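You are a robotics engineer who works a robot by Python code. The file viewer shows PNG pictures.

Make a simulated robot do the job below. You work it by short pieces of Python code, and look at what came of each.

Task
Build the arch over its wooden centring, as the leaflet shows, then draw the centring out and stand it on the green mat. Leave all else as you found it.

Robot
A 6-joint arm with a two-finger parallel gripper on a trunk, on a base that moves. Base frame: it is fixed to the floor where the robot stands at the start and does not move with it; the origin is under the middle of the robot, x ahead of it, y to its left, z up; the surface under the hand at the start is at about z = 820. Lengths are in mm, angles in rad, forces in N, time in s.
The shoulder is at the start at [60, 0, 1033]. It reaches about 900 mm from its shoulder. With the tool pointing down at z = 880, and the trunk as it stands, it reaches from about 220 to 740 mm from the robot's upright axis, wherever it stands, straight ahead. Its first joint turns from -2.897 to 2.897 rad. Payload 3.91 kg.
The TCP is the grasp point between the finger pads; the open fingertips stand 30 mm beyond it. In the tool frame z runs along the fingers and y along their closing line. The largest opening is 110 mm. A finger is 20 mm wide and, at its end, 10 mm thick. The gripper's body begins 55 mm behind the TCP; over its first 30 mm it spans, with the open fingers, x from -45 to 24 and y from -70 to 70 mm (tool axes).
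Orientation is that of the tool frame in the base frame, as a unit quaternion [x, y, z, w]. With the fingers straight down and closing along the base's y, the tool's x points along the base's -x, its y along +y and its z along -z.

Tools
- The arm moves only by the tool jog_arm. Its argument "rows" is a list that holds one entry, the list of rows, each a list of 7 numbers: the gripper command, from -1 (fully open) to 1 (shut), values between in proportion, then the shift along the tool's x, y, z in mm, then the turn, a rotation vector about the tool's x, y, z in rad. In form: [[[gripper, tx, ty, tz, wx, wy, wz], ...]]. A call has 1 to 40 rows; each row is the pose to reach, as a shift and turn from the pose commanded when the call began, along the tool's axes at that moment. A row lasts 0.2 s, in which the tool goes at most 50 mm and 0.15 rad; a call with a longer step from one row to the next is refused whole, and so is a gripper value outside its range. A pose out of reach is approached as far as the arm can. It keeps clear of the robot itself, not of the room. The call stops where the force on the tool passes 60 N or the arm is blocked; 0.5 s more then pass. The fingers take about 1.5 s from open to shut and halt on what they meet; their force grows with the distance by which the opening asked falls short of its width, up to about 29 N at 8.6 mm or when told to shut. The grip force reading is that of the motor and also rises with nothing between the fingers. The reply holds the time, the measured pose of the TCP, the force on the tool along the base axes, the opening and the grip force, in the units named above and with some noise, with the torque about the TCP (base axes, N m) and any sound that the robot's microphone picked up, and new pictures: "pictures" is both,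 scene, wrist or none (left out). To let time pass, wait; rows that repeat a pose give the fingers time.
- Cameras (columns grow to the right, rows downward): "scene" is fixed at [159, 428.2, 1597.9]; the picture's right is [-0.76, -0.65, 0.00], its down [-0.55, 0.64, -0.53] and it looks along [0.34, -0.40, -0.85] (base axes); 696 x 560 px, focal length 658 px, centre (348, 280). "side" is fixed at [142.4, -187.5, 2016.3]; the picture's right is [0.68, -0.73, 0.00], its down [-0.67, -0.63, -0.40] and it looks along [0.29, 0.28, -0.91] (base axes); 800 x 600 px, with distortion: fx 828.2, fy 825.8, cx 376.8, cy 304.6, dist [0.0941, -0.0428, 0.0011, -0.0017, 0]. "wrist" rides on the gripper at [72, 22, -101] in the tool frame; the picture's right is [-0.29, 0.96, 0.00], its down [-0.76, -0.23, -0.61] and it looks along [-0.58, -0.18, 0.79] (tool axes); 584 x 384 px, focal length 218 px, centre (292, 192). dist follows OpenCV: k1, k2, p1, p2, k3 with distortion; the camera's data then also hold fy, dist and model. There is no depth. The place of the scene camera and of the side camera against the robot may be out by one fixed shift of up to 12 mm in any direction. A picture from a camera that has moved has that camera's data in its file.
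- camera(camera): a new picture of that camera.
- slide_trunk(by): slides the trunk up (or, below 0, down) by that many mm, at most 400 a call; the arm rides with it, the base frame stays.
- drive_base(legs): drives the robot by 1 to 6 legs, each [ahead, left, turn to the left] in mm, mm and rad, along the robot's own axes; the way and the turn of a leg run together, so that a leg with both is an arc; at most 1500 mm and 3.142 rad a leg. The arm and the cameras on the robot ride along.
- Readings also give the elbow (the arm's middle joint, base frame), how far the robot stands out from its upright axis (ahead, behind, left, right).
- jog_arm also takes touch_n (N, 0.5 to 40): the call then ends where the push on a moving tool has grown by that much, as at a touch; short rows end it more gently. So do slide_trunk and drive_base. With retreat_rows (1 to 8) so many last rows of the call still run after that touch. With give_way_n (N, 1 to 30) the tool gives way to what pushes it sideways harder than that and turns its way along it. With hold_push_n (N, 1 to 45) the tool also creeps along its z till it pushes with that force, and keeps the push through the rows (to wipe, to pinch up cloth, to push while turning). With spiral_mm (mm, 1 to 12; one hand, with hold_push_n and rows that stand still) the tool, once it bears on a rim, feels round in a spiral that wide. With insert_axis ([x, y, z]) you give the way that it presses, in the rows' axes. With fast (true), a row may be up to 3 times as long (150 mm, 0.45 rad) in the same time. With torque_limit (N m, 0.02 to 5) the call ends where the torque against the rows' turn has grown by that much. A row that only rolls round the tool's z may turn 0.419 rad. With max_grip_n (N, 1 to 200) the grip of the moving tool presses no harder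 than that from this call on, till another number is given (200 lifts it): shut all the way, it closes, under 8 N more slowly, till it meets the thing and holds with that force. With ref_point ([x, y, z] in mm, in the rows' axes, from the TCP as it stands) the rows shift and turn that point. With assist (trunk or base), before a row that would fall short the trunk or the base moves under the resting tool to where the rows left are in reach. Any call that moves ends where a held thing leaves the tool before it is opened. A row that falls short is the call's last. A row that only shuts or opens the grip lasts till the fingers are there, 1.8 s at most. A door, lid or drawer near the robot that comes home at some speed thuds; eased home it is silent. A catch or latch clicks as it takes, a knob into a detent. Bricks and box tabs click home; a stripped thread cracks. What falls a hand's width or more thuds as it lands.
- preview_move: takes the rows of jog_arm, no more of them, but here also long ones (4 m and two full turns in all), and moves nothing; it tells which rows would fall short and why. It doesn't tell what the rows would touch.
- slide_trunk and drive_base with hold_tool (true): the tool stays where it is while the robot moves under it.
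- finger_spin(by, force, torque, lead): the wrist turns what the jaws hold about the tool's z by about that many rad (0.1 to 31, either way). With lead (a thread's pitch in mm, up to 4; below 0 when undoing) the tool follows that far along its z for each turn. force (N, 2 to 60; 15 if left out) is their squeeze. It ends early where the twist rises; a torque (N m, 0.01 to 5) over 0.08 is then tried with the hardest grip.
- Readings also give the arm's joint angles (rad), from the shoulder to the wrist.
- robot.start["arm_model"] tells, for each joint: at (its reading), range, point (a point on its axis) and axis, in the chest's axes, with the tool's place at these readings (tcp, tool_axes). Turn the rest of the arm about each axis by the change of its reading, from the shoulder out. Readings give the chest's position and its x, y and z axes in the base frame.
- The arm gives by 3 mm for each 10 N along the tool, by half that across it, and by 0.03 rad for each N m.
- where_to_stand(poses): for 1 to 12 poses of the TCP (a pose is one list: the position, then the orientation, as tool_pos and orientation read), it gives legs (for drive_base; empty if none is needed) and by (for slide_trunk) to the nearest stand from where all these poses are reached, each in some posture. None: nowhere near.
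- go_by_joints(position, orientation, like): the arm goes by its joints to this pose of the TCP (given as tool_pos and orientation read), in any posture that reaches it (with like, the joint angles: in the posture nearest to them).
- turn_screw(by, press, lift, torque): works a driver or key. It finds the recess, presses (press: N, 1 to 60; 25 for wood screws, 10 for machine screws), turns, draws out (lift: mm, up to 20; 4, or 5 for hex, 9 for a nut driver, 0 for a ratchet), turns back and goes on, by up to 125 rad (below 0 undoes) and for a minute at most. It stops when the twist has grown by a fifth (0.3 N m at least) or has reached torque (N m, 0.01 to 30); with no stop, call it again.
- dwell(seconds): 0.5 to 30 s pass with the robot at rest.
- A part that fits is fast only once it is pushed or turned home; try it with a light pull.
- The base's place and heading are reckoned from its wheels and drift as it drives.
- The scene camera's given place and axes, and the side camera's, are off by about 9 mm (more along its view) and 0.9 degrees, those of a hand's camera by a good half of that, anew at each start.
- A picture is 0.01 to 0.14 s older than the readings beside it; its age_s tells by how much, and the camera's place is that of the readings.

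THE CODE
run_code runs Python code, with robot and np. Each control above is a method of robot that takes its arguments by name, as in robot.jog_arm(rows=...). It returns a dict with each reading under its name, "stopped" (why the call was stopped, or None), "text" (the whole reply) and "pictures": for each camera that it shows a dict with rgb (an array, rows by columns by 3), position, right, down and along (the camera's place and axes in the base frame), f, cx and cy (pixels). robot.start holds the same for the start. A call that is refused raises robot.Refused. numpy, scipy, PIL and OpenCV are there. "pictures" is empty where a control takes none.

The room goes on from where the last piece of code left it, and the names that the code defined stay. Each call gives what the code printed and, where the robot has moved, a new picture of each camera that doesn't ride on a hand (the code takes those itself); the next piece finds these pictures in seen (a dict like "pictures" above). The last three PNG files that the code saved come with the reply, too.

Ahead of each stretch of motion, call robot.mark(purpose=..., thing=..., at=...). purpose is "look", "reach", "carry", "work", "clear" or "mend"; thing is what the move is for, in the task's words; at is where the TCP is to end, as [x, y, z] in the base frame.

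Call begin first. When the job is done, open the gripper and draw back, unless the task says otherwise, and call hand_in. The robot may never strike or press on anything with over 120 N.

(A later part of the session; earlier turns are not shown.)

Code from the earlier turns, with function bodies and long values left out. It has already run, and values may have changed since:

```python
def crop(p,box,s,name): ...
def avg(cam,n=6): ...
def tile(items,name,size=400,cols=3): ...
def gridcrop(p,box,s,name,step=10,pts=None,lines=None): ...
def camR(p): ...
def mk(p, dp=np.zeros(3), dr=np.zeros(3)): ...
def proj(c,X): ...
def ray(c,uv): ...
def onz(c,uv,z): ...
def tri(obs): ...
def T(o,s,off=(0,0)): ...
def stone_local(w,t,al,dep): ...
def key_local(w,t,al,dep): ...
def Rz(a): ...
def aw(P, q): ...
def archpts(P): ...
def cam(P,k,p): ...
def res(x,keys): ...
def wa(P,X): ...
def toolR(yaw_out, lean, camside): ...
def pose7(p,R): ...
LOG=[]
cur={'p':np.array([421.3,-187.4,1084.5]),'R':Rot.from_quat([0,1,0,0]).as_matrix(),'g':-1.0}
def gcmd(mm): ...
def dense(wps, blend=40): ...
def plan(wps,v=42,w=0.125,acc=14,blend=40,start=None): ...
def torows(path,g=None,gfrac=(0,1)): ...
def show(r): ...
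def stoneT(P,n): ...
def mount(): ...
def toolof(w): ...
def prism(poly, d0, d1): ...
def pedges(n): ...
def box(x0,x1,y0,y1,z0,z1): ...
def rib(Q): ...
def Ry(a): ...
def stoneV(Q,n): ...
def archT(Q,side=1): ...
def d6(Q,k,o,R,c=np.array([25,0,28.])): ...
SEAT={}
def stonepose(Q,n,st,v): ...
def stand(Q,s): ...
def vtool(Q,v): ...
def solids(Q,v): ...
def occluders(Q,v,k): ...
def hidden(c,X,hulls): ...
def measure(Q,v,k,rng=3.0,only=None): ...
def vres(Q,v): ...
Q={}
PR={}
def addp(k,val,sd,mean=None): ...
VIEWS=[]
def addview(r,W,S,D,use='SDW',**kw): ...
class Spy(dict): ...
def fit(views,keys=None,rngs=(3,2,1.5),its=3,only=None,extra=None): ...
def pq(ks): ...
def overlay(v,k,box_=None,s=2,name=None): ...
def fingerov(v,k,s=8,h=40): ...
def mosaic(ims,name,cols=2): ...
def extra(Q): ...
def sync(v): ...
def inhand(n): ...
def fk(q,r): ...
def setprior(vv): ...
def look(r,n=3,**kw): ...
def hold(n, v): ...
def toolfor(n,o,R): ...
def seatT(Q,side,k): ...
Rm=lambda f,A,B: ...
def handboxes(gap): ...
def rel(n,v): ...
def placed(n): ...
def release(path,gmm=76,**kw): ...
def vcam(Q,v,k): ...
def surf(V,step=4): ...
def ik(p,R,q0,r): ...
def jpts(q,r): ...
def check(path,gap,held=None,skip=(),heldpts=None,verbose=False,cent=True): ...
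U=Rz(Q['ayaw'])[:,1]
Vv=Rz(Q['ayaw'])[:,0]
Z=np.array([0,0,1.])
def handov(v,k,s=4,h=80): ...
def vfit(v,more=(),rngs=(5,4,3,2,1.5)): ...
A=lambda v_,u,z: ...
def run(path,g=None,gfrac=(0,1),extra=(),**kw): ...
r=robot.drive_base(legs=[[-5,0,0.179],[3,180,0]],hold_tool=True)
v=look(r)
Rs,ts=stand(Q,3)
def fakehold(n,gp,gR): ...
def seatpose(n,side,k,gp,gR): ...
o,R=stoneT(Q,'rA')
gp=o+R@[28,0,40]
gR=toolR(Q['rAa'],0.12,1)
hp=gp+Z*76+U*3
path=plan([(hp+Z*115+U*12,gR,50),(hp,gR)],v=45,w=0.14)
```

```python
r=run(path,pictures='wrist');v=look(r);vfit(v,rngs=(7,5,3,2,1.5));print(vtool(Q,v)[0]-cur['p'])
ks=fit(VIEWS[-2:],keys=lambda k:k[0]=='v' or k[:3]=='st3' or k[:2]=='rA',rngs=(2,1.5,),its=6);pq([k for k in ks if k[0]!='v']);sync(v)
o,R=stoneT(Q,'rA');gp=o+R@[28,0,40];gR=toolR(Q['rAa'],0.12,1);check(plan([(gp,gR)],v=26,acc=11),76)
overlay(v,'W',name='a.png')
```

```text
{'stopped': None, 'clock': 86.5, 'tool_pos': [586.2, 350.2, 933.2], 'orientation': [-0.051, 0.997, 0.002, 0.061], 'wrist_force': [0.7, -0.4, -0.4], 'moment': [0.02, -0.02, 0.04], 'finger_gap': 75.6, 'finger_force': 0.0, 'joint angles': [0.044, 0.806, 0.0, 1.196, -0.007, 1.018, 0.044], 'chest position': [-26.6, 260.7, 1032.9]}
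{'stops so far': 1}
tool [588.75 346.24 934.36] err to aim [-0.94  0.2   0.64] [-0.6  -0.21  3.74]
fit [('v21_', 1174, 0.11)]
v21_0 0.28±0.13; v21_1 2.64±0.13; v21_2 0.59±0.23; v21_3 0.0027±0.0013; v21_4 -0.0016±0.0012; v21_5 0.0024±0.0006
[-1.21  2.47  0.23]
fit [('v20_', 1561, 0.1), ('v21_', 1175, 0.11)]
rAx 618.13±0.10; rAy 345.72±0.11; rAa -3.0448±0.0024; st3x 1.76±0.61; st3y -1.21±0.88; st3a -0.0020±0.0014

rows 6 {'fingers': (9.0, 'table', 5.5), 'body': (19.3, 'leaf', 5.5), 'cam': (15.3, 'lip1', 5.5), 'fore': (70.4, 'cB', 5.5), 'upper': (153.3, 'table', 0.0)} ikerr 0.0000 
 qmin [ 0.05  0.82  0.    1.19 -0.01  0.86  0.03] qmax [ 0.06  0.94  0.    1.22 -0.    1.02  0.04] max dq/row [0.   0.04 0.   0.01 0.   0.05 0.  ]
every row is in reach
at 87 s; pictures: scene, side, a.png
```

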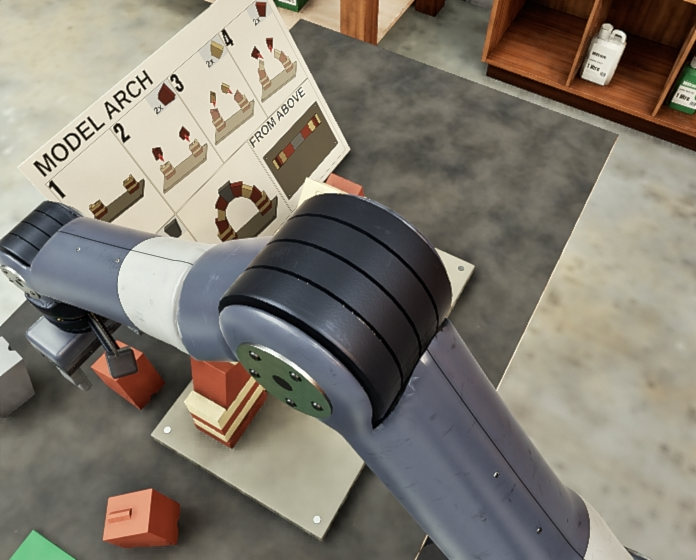

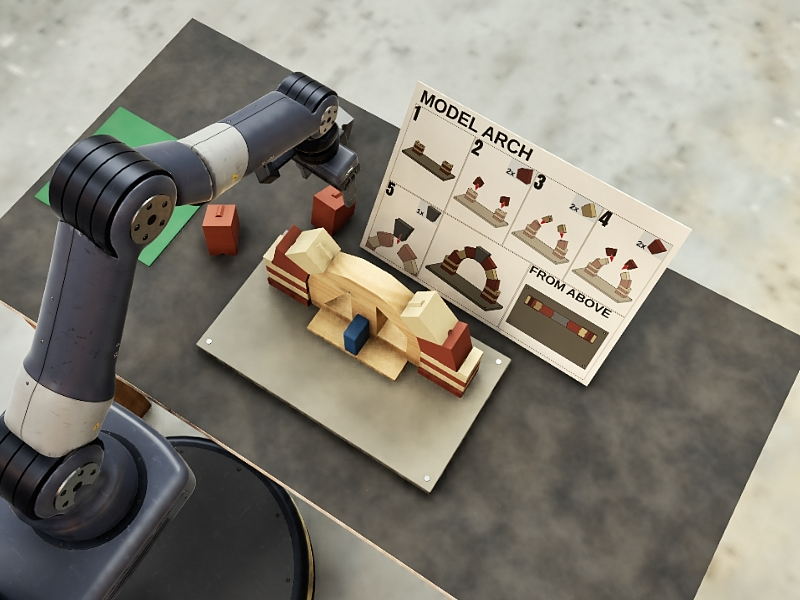

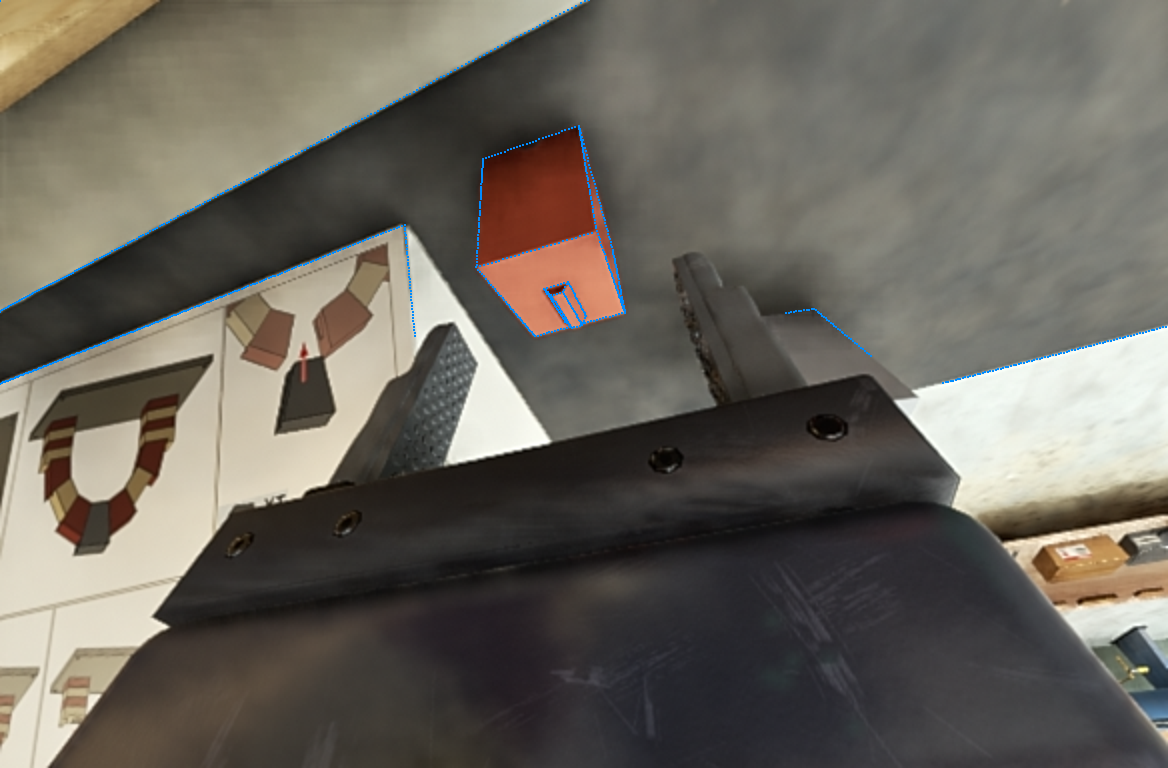

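```python
r=run(plan([(gp,gR)],v=26,acc=11),extra=[1],pictures='wrist');v=look(r);vfit(v);hold('rA',v);sync(v);PR['hrA_4']=(0,0.004)
SEAT['rA']=(1,2);o,R=seatT(Q,1,2);tp,tR=toolfor('rA',o,R);hp=tp+R@[12,0,17]
print(wa(Q,cur['p']),wa(Q,hp))
path=plan([(cur['p']+Z*170+U*8,cur['R'],60),(hp+Z*55+Vv*25,Rm(0.93,cur['R'],tR),40),(hp,tR)],v=45,w=0.135,acc=12)
check(path,45,'rA',verbose=['held']);check(path+[(tp,tR)],45,'rA')
overlay(v,'W',name='a.png')
```

```text
{'stopped': None, 'clock': 89.2, 'tool_pos': [588.0, 343.4, 858.1], 'orientation': [-0.047, 0.997, 0.003, 0.059], 'wrist_force': [-0.8, 0.5, -0.3], 'moment': [0.03, -0.01, -0.04], 'finger_gap': 44.4, 'finger_force': 28.3, 'joint angles': [0.054, 0.93, 0.0, 1.23, -0.005, 0.86, 0.04], 'chest position': [-26.4, 260.7, 1032.9]}
{'stops so far': 1}
tool [591.07 342.   858.06] err to aim [ 0.82 -1.01  0.34] [ 0.74  1.1  -3.13]
fit [('v22_', 1111, 0.11)]
v22_0 1.21±0.06; v22_1 0.64±0.06; v22_2 -0.45±0.13; v22_3 0.0019±0.0013; v22_4 -0.0029±0.0013; v22_5 0.0017±0.0008
in hand raw [-22.97   0.12  42.47] [  -3.54 -999.99    0.37]
[136.22 163.43 -56.02] [  0.    43.2  144.63]
held (5.6, 'table', 0.5) held (22.5, 'table', 1.5) held (47.0, 'leaf', 2.5) held (49.3, 'leaf', 3.5) held (55.6, 'leaf', 4.5) held (64.0, 'leaf', 5.5) held (60.5, 'rC', 6.5) held (55.1, 'rC', 7.5) held (50.9, 'cB', 8.5) held (45.4, 'cB', 9.5) held (41.5, 'cB', 10.5) held (35.8, 'cB', 11.5) held (29.0, 'cB', 12.5) held (25.6, 'cB', 13.5) held (28.5, 'cB', 14.5) held (34.5, 'cB', 15.5) held (37.7, 'cB', 16.5) held (38.9, 'cBrib', 17.5) held (26.0, 'cBrib', 18.5) held (15.9, 'cBrib', 19.5) held (12.7, 'cBrib', 20.5) 
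rows 21 {'fingers': (11.2, 'table', 0.0), 'body': (20.4, 'leaf', 0.0), 'cam': (17.3, 'lip1', 0.0), 'held': (2.8, 'table', 0.0), 'fore': (71.6, 'cB', 0.0), 'upper': (153.3, 'table', 0.0)} ikerr 0.0000 
 qmin [ 0.05  0.68  0.    0.96 -0.01  0.87  0.04] qmax [0.61 0.93 0.   1.22 0.62 1.84 0.95] max dq/row [0.05 0.06 0.   0.1  0.05 0.1  0.09]
every row is in reach

rows 22 {'fingers': (8.1, 'cB', 21.5), 'body': (20.4, 'leaf', 0.0), 'cam': (17.3, 'lip1', 0.0), 'held': (0.1, 'cB', 21.5), 'fore': (71.6, 'cB', 0.0), 'upper': (153.3, 'table', 0.0)} ikerr 0.0000 
 qmin [ 0.05  0.68  0.    0.96 -0.01  0.87  0.04] qmax [0.61 0.93 0.   1.23 0.62 1.84 0.95] max dq/row [0.05 0.06 0.   0.1  0.05 0.1  0.09]
every row is in reach
at 89 s; pictures: scene, side, a.png
```

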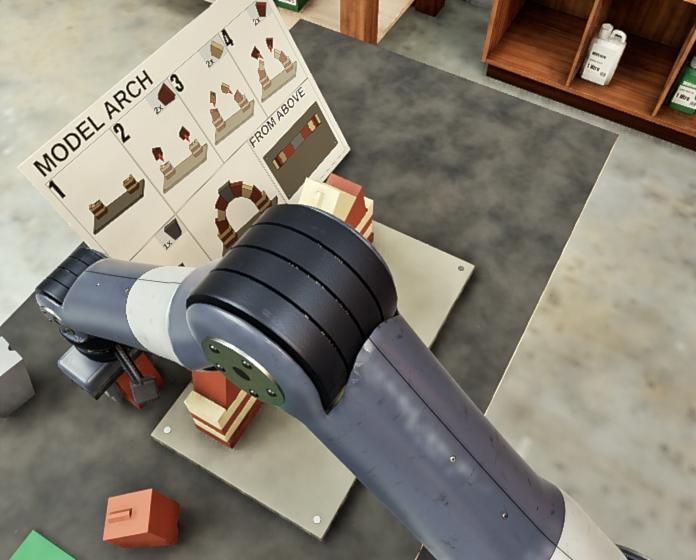

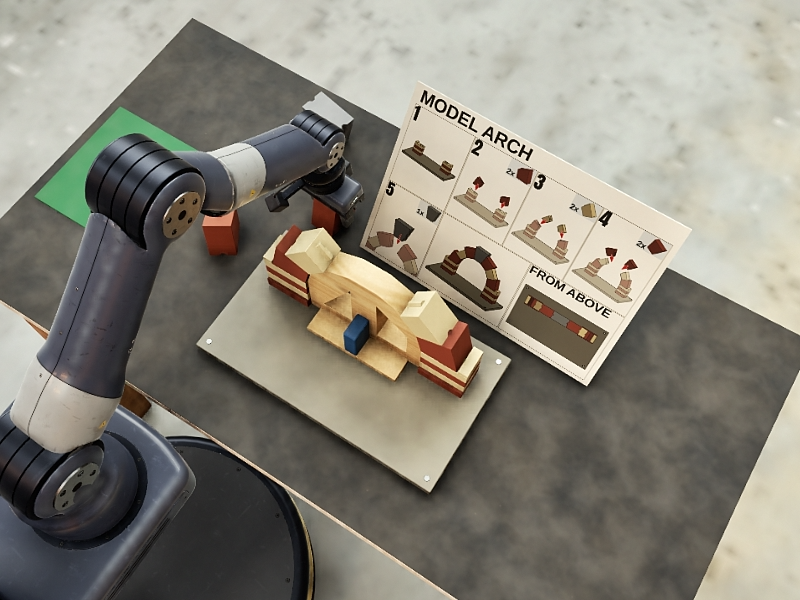

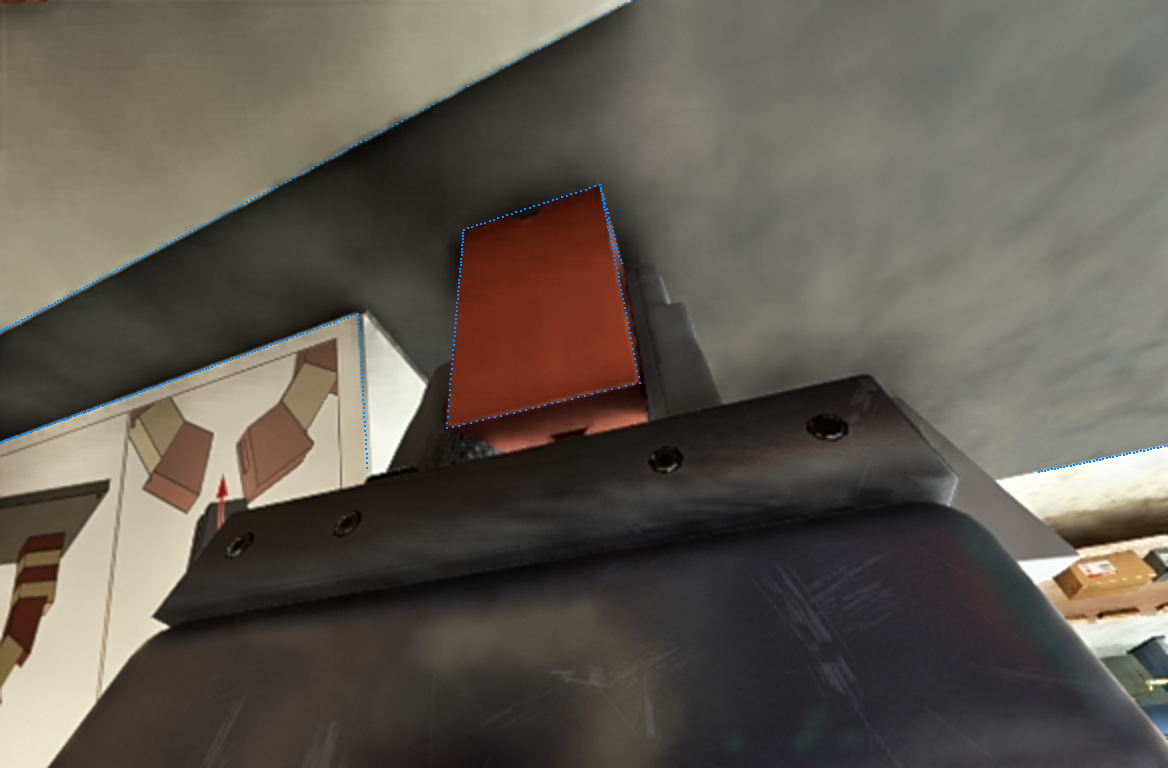

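```python
path=plan([(cur['p']+Z*200+U*8,cur['R'],70),(hp+Z*55+Vv*20,Rm(0.93,cur['R'],tR),40),(hp,tR)],v=45,w=0.135,acc=12)
check(path,45,'rA')
robot.mark(purpose='carry',thing='red stone onto the left cream stone',at=[float(a) for a in tp])
r=run(path,pictures='wrist');v=look(r);vfit(v,['hrA'],rngs=(7,5,4,3,2))
ks=fit(VIEWS[-5:],keys=lambda k:k[0]=='v' or k[:3] in('hrA','acB','st3'),rngs=(2,1.5,),its=6);rel('rA',v);rel('cB',v)
overlay(v,'W',name='a.png');overlay(v,'S',(140,200,340,400),5,name='b.png')
```

```text
rows 21 {'fingers': (11.4, 'table', 0.0), 'body': (20.5, 'leaf', 0.0), 'cam': (17.5, 'lip1', 0.0), 'held': (3.0, 'table', 0.0), 'fore': (71.7, 'cB', 0.0), 'upper': (153.3, 'table', 0.0)} ikerr 0.0000 
 qmin [ 0.05  0.68  0.    0.94 -0.01  0.87  0.03] qmax [0.61 0.93 0.   1.22 0.62 1.84 0.95] max dq/row [0.05 0.06 0.   0.09 0.06 0.11 0.09]
every row is in reach
{'stopped': None, 'clock': 93.7, 'tool_pos': [476.4, 199.4, 1058.1], 'orientation': [0.592, 0.71, 0.244, -0.291], 'wrist_force': [0.9, 0.5, -0.8], 'moment': [0.01, 0.0, -0.01], 'finger_gap': 44.4, 'finger_force': 29.0, 'joint angles': [0.611, 0.677, 0.0, 1.203, 0.627, 1.737, 0.915], 'chest position': [-26.5, 259.1, 1033.2]}
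{'stops so far': 1}
tool [ 478.41  197.69 1058.38] err to aim [ 0.2  -2.36  0.6 ] [ 3.7  -1.95 -2.43]
fit [('v23_', 1453, 0.11)]
hrA_0 -0.04±0.11; hrA_1 0.12±0.09; hrA_2 -0.12±0.18; hrA_3 0.0003±0.0019; hrA_4 0.0015±0.0022; hrA_5 -0.0003±0.0030; v23_0 -0.85±0.25; v23_1 1.02±0.15; v23_2 -1.32±0.18; v23_3 0.0023±0.0005; v23_4 0.0001±0.0009; v23_5 0.0035±0.0006
fit [('v19_', 1679, 0.11), ('v20_', 1533, 0.1), ('v21_', 1167, 0.1), ('v22_', 1102, 0.1), ('v23_', 1443, 0.11)]
rA from seat (out, across, up) [10.32 -1.17 19.51] mrad [-1.13 -2.28 -0.9 ]
cB from seat (out, across, up) [-0.55  0.4   0.38] mrad [  3.29 -10.25   0.69]
at 94 s; pictures: scene, side, a.png, b.png
```

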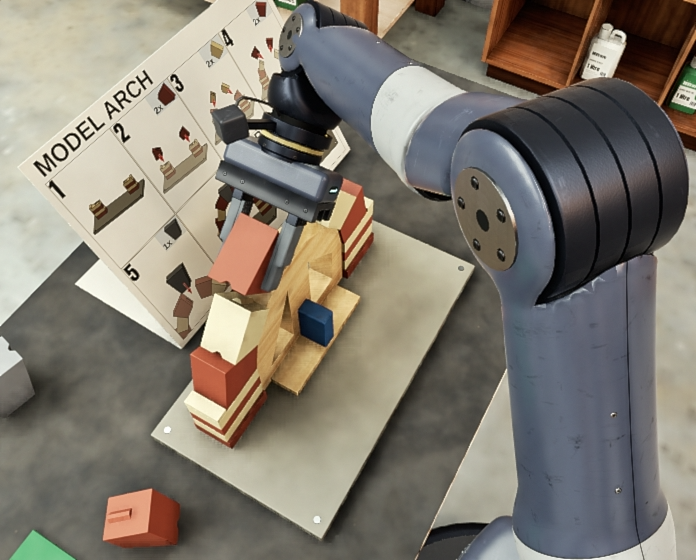

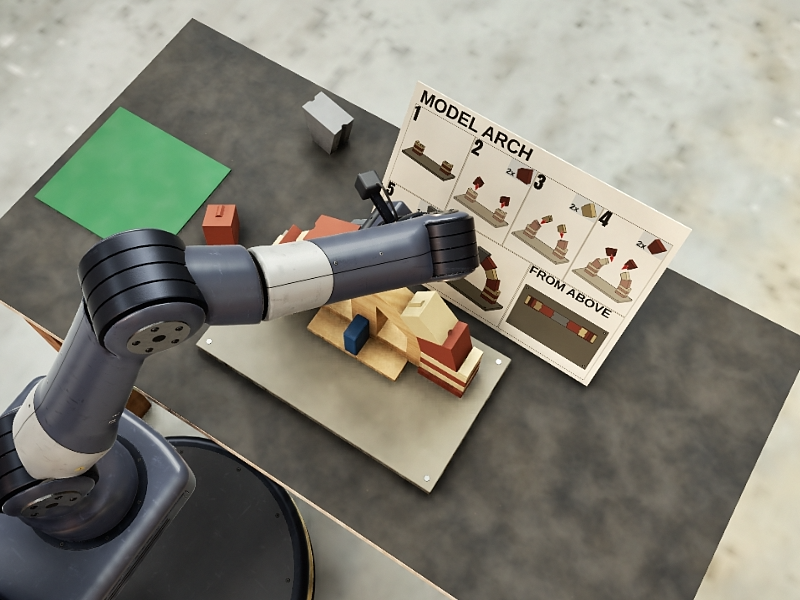

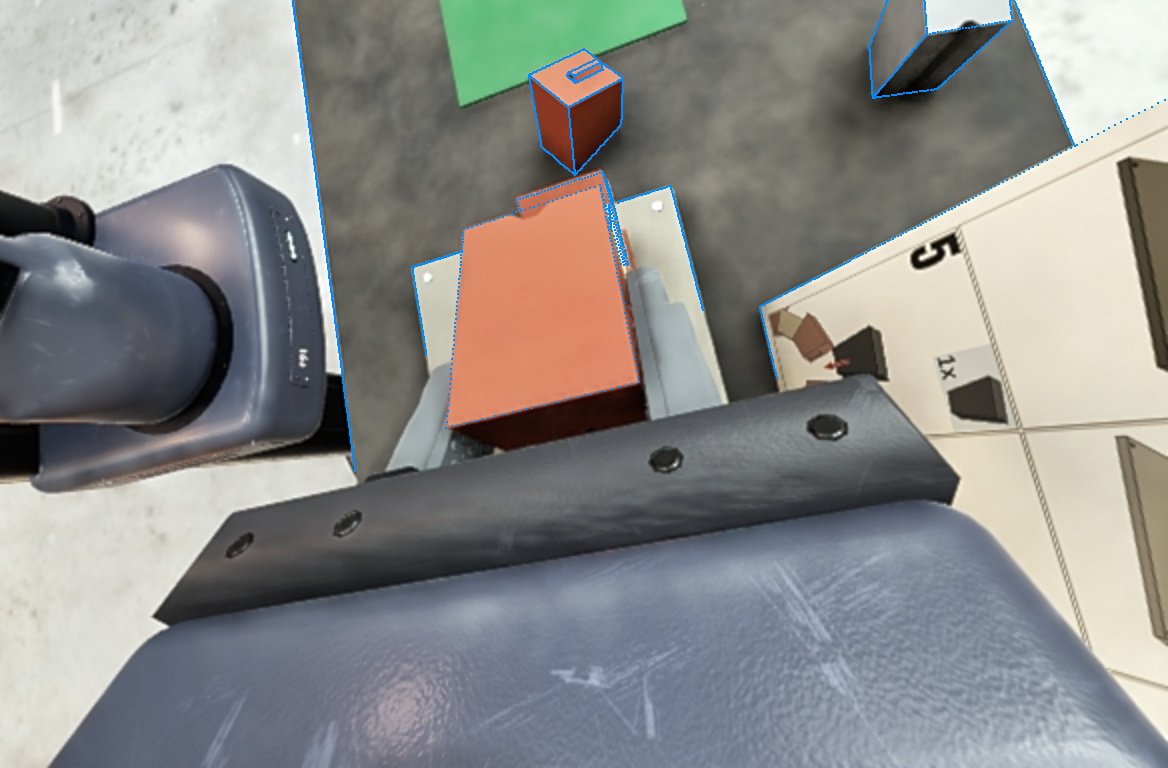

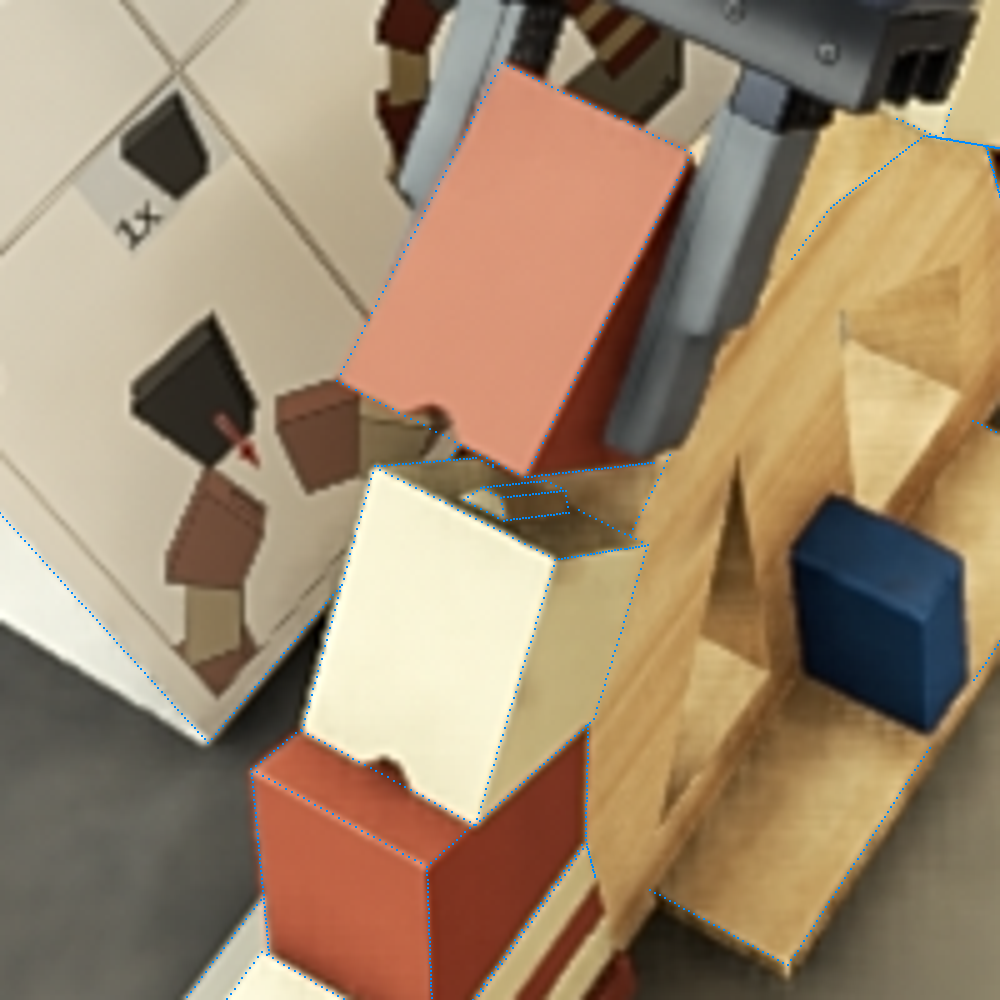

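```python
sync(v);o,R=seatT(Q,1,2);tp,tR=toolfor('rA',o,R)
path=plan([(tp+R@[4.5,0.2,6],tR,4),(tp+R@[-0.7,0.2,0.3],tR)],v=3.2,acc=1.6)
r=run(path,touch_n=3,pictures='wrist');v=look(r);vfit(v);rel('rA',v)
overlay(v,'W',name='a.png');overlay(v,'S',(140,220,340,420),5,name='b.png')
```

```text
{'stopped': "stopped in row 9: the force on the tool changed by as much as was asked; the commanded pose now lies on the row's line, as far along as the tool got", 'clock': 96.5, 'tool_pos': [474.1, 208.1, 1037.7], 'orientation': [0.591, 0.712, 0.243, -0.292], 'wrist_force': [0.3, 0.1, -0.8], 'moment': [-0.04, 0.02, -0.01], 'finger_gap': 44.4, 'finger_force': 28.5, 'joint angles': [0.6, 0.686, 0.0, 1.251, 0.625, 1.682, 0.888], 'chest position': [-26.5, 259.2, 1033.2]}
{'stops so far': 1, 'stopped in row 9': "the force on the tool changed by as much as was asked; the commanded pose now lies on the row's line, as far along as the tool got"}
of 9 rows
tool [ 476.25  205.31 1038.12] err to aim [-0.33 -0.7   0.42] [-0.02 -1.55 -0.96]
fit [('v24_', 1406, 0.11)]
v24_0 -0.19±0.22; v24_1 0.79±0.11; v24_2 -1.45±0.14; v24_3 0.0005±0.0004; v24_4 -0.0006±0.0008; v24_5 0.0026±0.0006
rA from seat (out, across, up) [-0.43  0.36  0.99] mrad [-1.63 -0.9  -0.14]
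at 96 s; pictures: scene, side, a.png, b.png
```

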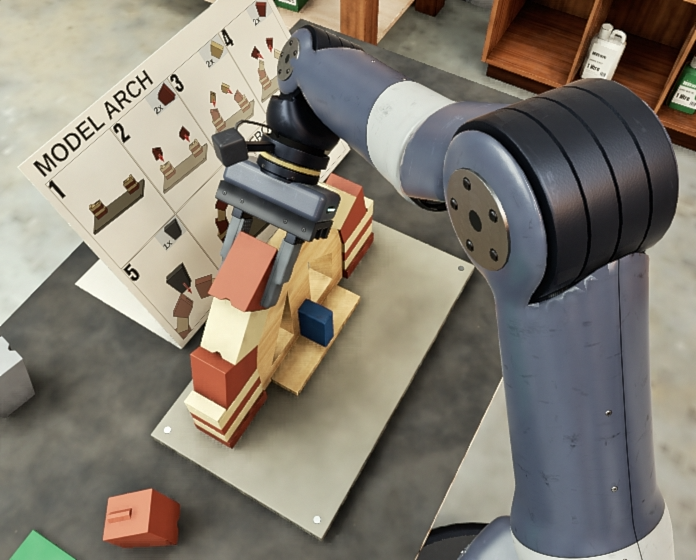

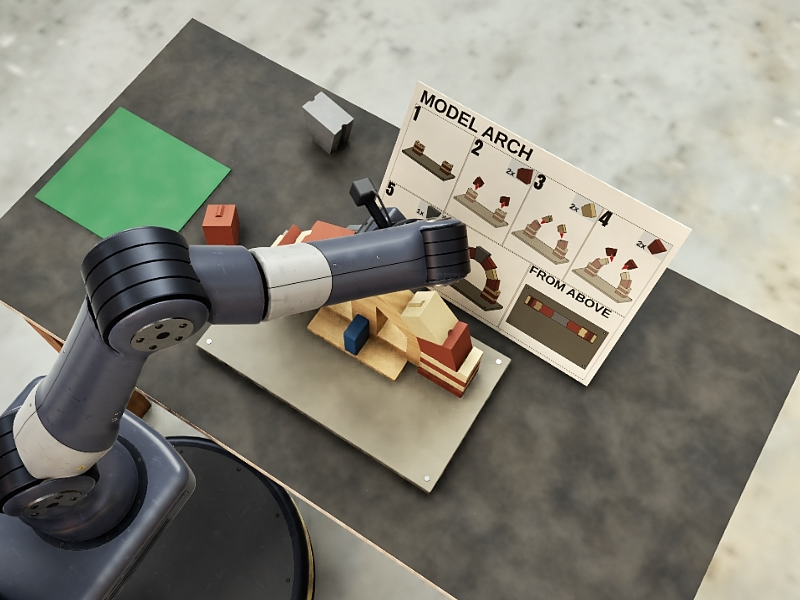

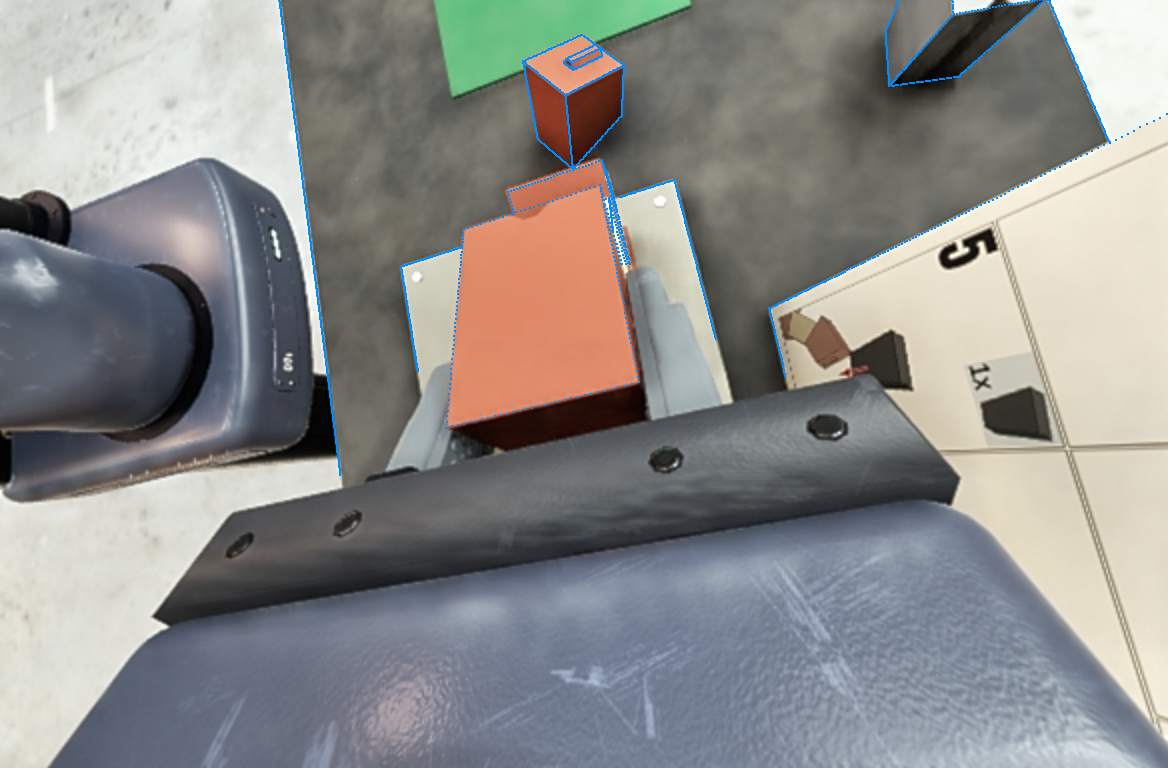

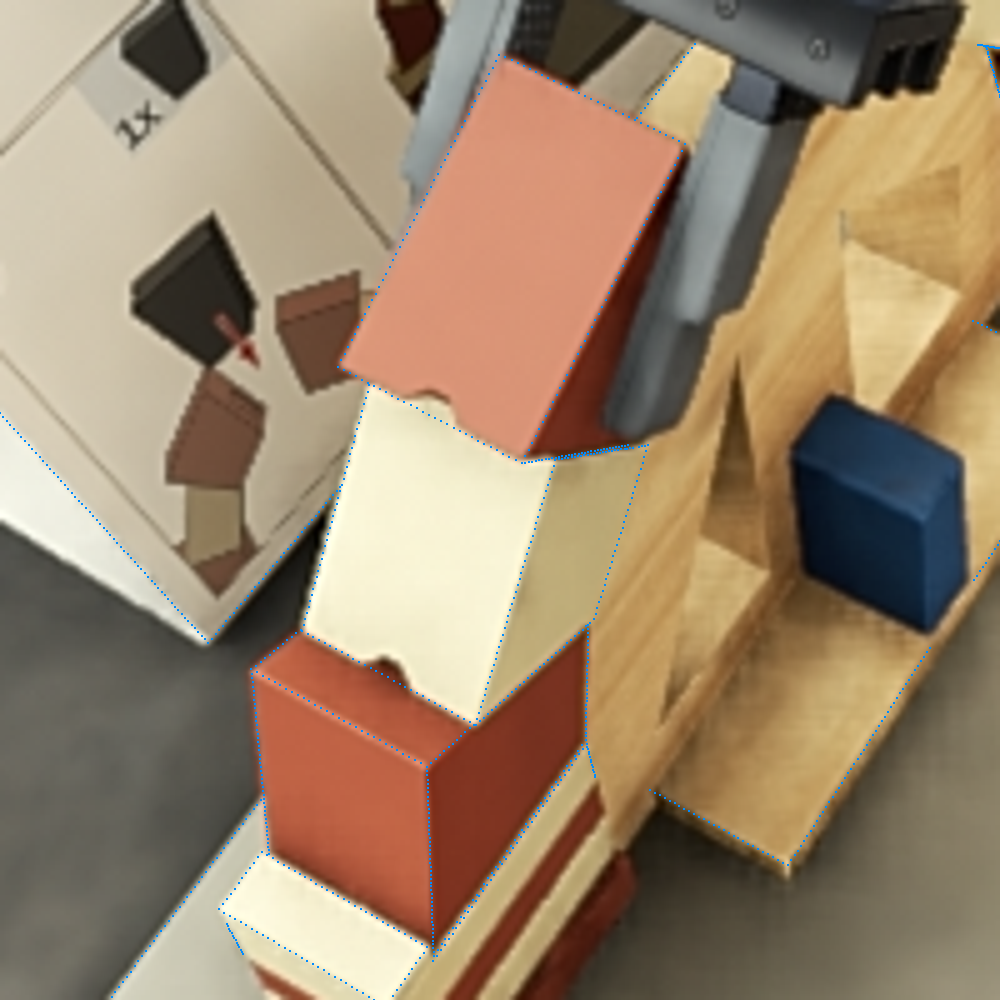

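```python
sync(v);placed('rA')
o,R=stoneT(Q,'rB')
for lean in (0.4,0.5,0.6):
    gp=o+R@[32,0,40];gR=toolR(Q['rBa'],lean,1);hp=gp-gR[:,2]*45+Z*38
    path=plan([(cur['p']+Z*100,cur['R'],25),(hp+Z*150,gR,60),(hp,gR),(gp,gR)],v=45,w=0.14);print('lean',lean);check(path,76,skip=('rB',))
    tp,tR=seatpose('rB',-1,2,gp,gR);print(wa(Q,tp));check(plan([(cur['p']+Z*100,cur['R'],25),(tp+Z*100,tR,20),(tp,tR)]),76)
```

```text
lean 0.4

rows 28 {'fingers': (8.5, 'table', 27.5), 'body': (27.4, 'rA', 0.0), 'cam': (71.1, 'plate', 27.5), 'fore': (85.5, 'rC', 27.5), 'upper': (153.6, 'table', 0.0)} ikerr 0.0000 
 qmin [-0.14  0.19  0.    1.1   0.24  0.29 -0.98] qmax [0.6  0.69 0.   1.89 0.66 1.87 1.04] max dq/row [0.05 0.11 0.   0.07 0.1  0.13 0.11]
every row is in reach
[  0.   -51.09 128.22]

rows 33 {'fingers': (15.4, 'rA', 0.0), 'body': (18.2, 'rA', 32.5), 'cam': (73.9, 'rA', 0.0), 'fore': (111.2, 'rA', 32.5), 'upper': (153.6, 'table', 0.0)} ikerr 0.0000 
 qmin [ 0.33  0.18  0.    1.07 -0.53  0.83  0.9 ] qmax [0.69 0.69 0.   1.56 0.75 1.88 4.6 ] max dq/row [0.03 0.04 0.   0.07 0.12 0.08 0.21]
would fall short: row 21, 22, 23, 24, 25, 26, 27, 28, 29, 30, 31, 32, 33 (row 21: joint 6 at its end (1 is at the shoulder); short by 3.0 mm and 0.122 rad; another posture of the arm reaches the last pose; with assist the robot looks for a place from which the rows are in reach)
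lean 0.5

rows 28 {'fingers': (8.9, 'table', 27.5), 'body': (27.4, 'rA', 0.0), 'cam': (58.2, 'plate', 27.5), 'fore': (79.5, 'rC', 27.5), 'upper': (153.6, 'table', 0.0)} ikerr 0.0000 
 qmin [-0.12  0.15  0.    1.1   0.32  0.23 -1.54] qmax [0.6  0.69 0.   1.95 1.15 1.86 1.03] max dq/row [0.05 0.12 0.   0.07 0.23 0.13 0.23]
every row is in reach
[  0.   -51.09 128.22]

rows 33 {'fingers': (15.4, 'rA', 0.0), 'body': (26.3, 'rA', 32.5), 'cam': (73.9, 'rA', 0.0), 'fore': (119.1, 'cA', 0.0), 'upper': (153.6, 'table', 0.0)} ikerr 0.0000 
 qmin [ 0.36  0.21  0.    1.07 -0.41  0.94  0.9 ] qmax [0.69 0.69 0.   1.51 0.74 1.88 4.5 ] max dq/row [0.03 0.04 0.   0.07 0.1  0.09 0.19]
would fall short: row 21, 22, 23, 24, 25, 26, 27, 28, 29, 30, 31, 32, 33 (row 21: joint 6 at its end (1 is at the shoulder); short by 2.0 mm and 0.105 rad; another posture of the arm reaches the last pose; with assist the robot looks for a place from which the rows are in reach)
lean 0.6

rows 28 {'fingers': (9.6, 'table', 27.5), 'body': (24.3, 'lip1', 27.5), 'cam': (45.1, 'plate', 27.5), 'fore': (75.9, 'rC', 27.5), 'upper': (153.6, 'table', 0.0)} ikerr 0.0000 
 qmin [-0.1   0.12  0.    1.1   0.4   0.26 -2.18] qmax [0.6  0.69 0.   2.02 1.77 1.86 1.03] max dq/row [0.05 0.13 0.   0.07 0.39 0.13 0.4 ]
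every row is in reach
[  0.   -51.09 128.22]

rows 33 {'fingers': (15.4, 'rA', 0.0), 'body': (27.5, 'rA', 0.0), 'cam': (73.9, 'rA', 0.0), 'fore': (119.1, 'cA', 0.0), 'upper': (153.6, 'table', 0.0)} ikerr 0.0000 
 qmin [ 0.4   0.25  0.    1.07 -0.3   1.04  0.9 ] qmax [0.69 0.69 0.   1.45 0.73 1.88 4.41] max dq/row [0.02 0.04 0.   0.07 0.09 0.09 0.17]
would fall short: row 21, 22, 23, 24, 25, 26, 27, 28, 29, 30, 31, 32, 33 (row 21: joint 6 at its end (1 is at the shoulder); short by 2.0 mm and 0.105 rad; another posture of the arm reaches the last pose; with assist the robot looks for a place from which the rows are in reach)
at 96 s; pictures: scene, side
```

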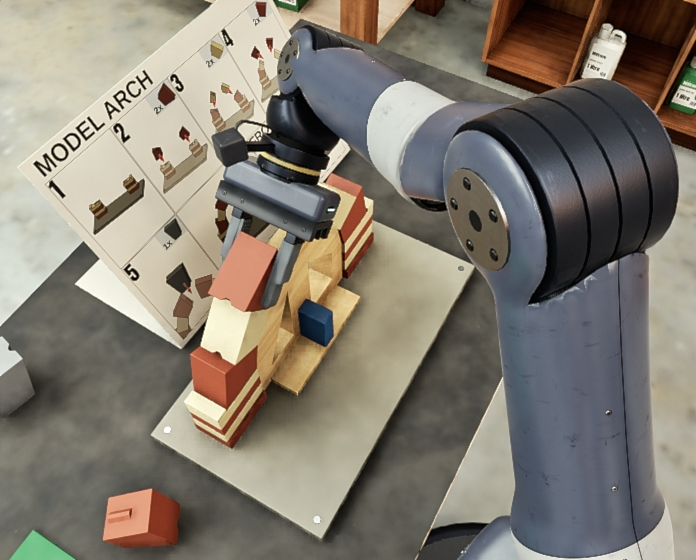

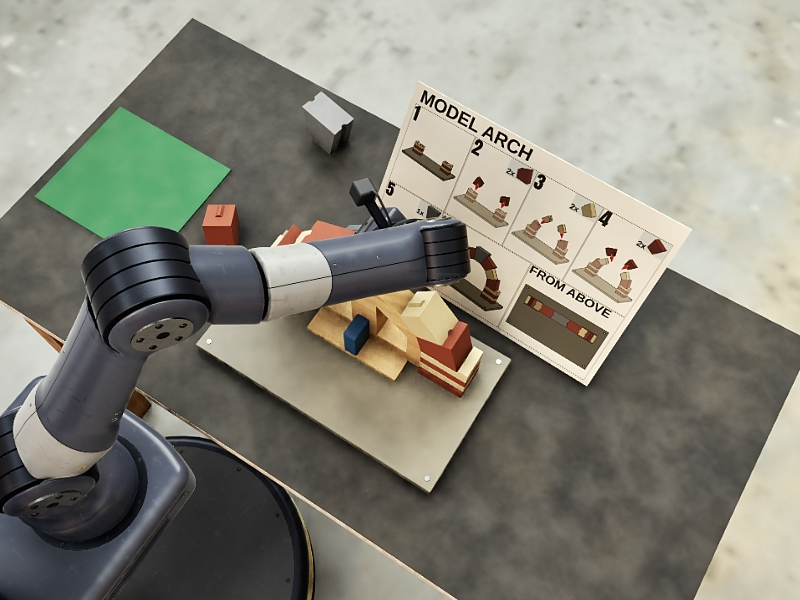

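```python
o,R=stoneT(Q,'rB');gp=o+R@[32,0,40];gR=toolR(Q['rBa'],0.4,1);hp=gp-gR[:,2]*45+Z*36
path=plan([(cur['p']+Z*100,cur['R'],25),(A(-20,215,215),Rm(0.65,cur['R'],gR),70),(hp+Z*60,gR,40),(hp,gR)],v=45,w=0.14);check(path,76,verbose=['fingers'])
```

```text
fingers (15.4, 'rA', 0.5) fingers (15.4, 'rA', 1.5) fingers (19.8, 'rA', 2.5) fingers (50.2, 'rA', 3.5) fingers (51.6, 'rA', 4.5) fingers (52.6, 'rA', 5.5) fingers (53.5, 'rA', 6.5) fingers (53.9, 'rA', 7.5) fingers (54.2, 'rA', 8.5) fingers (55.1, 'rA', 9.5) fingers (56.9, 'rA', 10.5) fingers (59.8, 'rA', 11.5) fingers (64.0, 'rA', 12.5) fingers (69.3, 'rA', 13.5) fingers (75.8, 'rA', 14.5) fingers (83.4, 'rA', 15.5) fingers (78.0, 'rC', 16.5) fingers (74.1, 'rC', 17.5) fingers (74.7, 'rC', 18.5) fingers (78.3, 'rC', 19.5) fingers (73.9, 'lip1', 20.5) fingers (46.8, 'rB', 21.5) fingers (28.8, 'rB', 22.5) fingers (23.5, 'rB', 23.5) 
rows 24 {'fingers': (15.4, 'rA', 0.0), 'body': (27.4, 'rA', 0.0), 'cam': (73.8, 'rA', 0.0), 'fore': (119.0, 'cA', 0.0), 'upper': (153.6, 'table', 0.0)} ikerr 0.0000 
 qmin [-0.12  0.25  0.    1.1   0.27  0.48 -0.75] qmax [0.6  0.69 0.   1.89 0.66 1.87 1.03] max dq/row [0.06 0.07 0.   0.07 0.04 0.13 0.12]
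every row is in reach
at 96 s; pictures: scene, side
```

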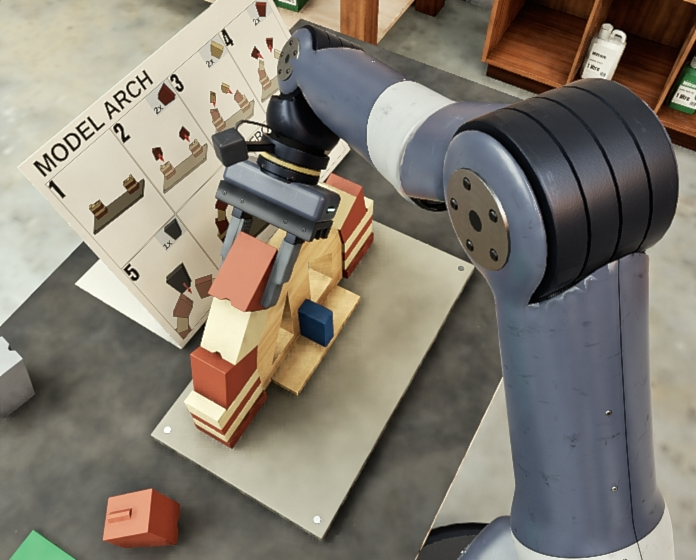

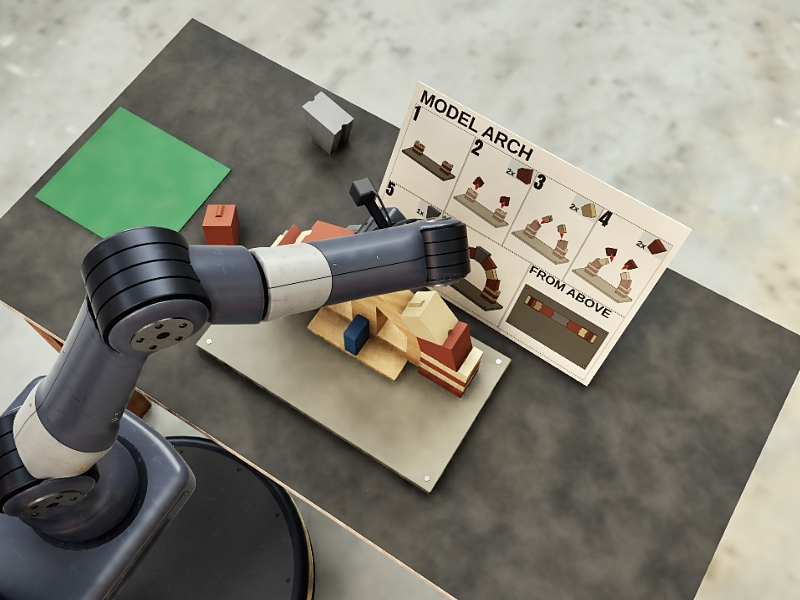

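```python
robot.mark(purpose='clear',thing='upper red stone on the left side',at=[float(a) for a in path[3][0]])
r=run([(cur['p'],cur['R'])],gcmd(76))
robot.mark(purpose='reach',thing='upper red stone for the right side',at=[float(a) for a in gp])
r=run(path,pictures='wrist');v=look(r);vfit(v,['arA'],rngs=(7,5,3,2,1.5));rel('rA',v);print(vtool(Q,v)[0]-cur['p'])
overlay(v,'W',name='a.png');overlay(v,'D',(230,190,420,380),6,name='c.png')
```

```text
{'stopped': None, 'clock': 97.2, 'tool_pos': [474.0, 207.6, 1036.9], 'orientation': [0.591, 0.711, 0.243, -0.292], 'wrist_force': [-0.4, -0.3, 0.1], 'moment': [0.0, 0.0, 0.03], 'finger_gap': 75.6, 'finger_force': 0.0, 'joint angles': [0.599, 0.688, 0.0, 1.253, 0.625, 1.681, 0.89], 'chest position': [-26.6, 259.2, 1033.2]}
{'mean force': [0.41, 0.08, 0.11], 'stops so far': 1}
{'stopped': None, 'clock': 102.5, 'tool_pos': [419.0, 434.6, 934.6], 'orientation': [-0.364, 0.91, 0.072, 0.183], 'wrist_force': [0.4, 0.0, -0.6], 'moment': [0.0, -0.01, -0.01], 'finger_gap': 75.6, 'finger_force': 0.1, 'joint angles': [-0.129, 0.428, 0.0, 1.901, 0.368, 0.48, -0.745], 'chest position': [-26.7, 260.3, 1032.2]}
{'stops so far': 1}
tool [422.19 432.47 934.42] err to aim [-3.    1.49 -0.75] [-3.8   2.86  5.39]
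fit [('v25_', 1498, 0.11)]
arA_0 -0.88±0.26; arA_1 0.12±0.14; arA_2 0.46±0.19; arA_3 0.0012±0.0043; arA_4 -0.0059±0.0054; arA_5 -0.0018±0.0035; v25_0 2.25±0.08; v25_1 0.02±0.10; v25_2 -0.31±0.07; v25_3 0.0021±0.0007; v25_4 -0.0013±0.0009; v25_5 0.0052±0.0008
rA from seat (out, across, up) [-0.72  0.14  0.49] mrad [ 1.18 -5.94 -1.82]
[-3.72  1.07 -1.09]
at 102 s; pictures: scene, side, a.png, c.png
```

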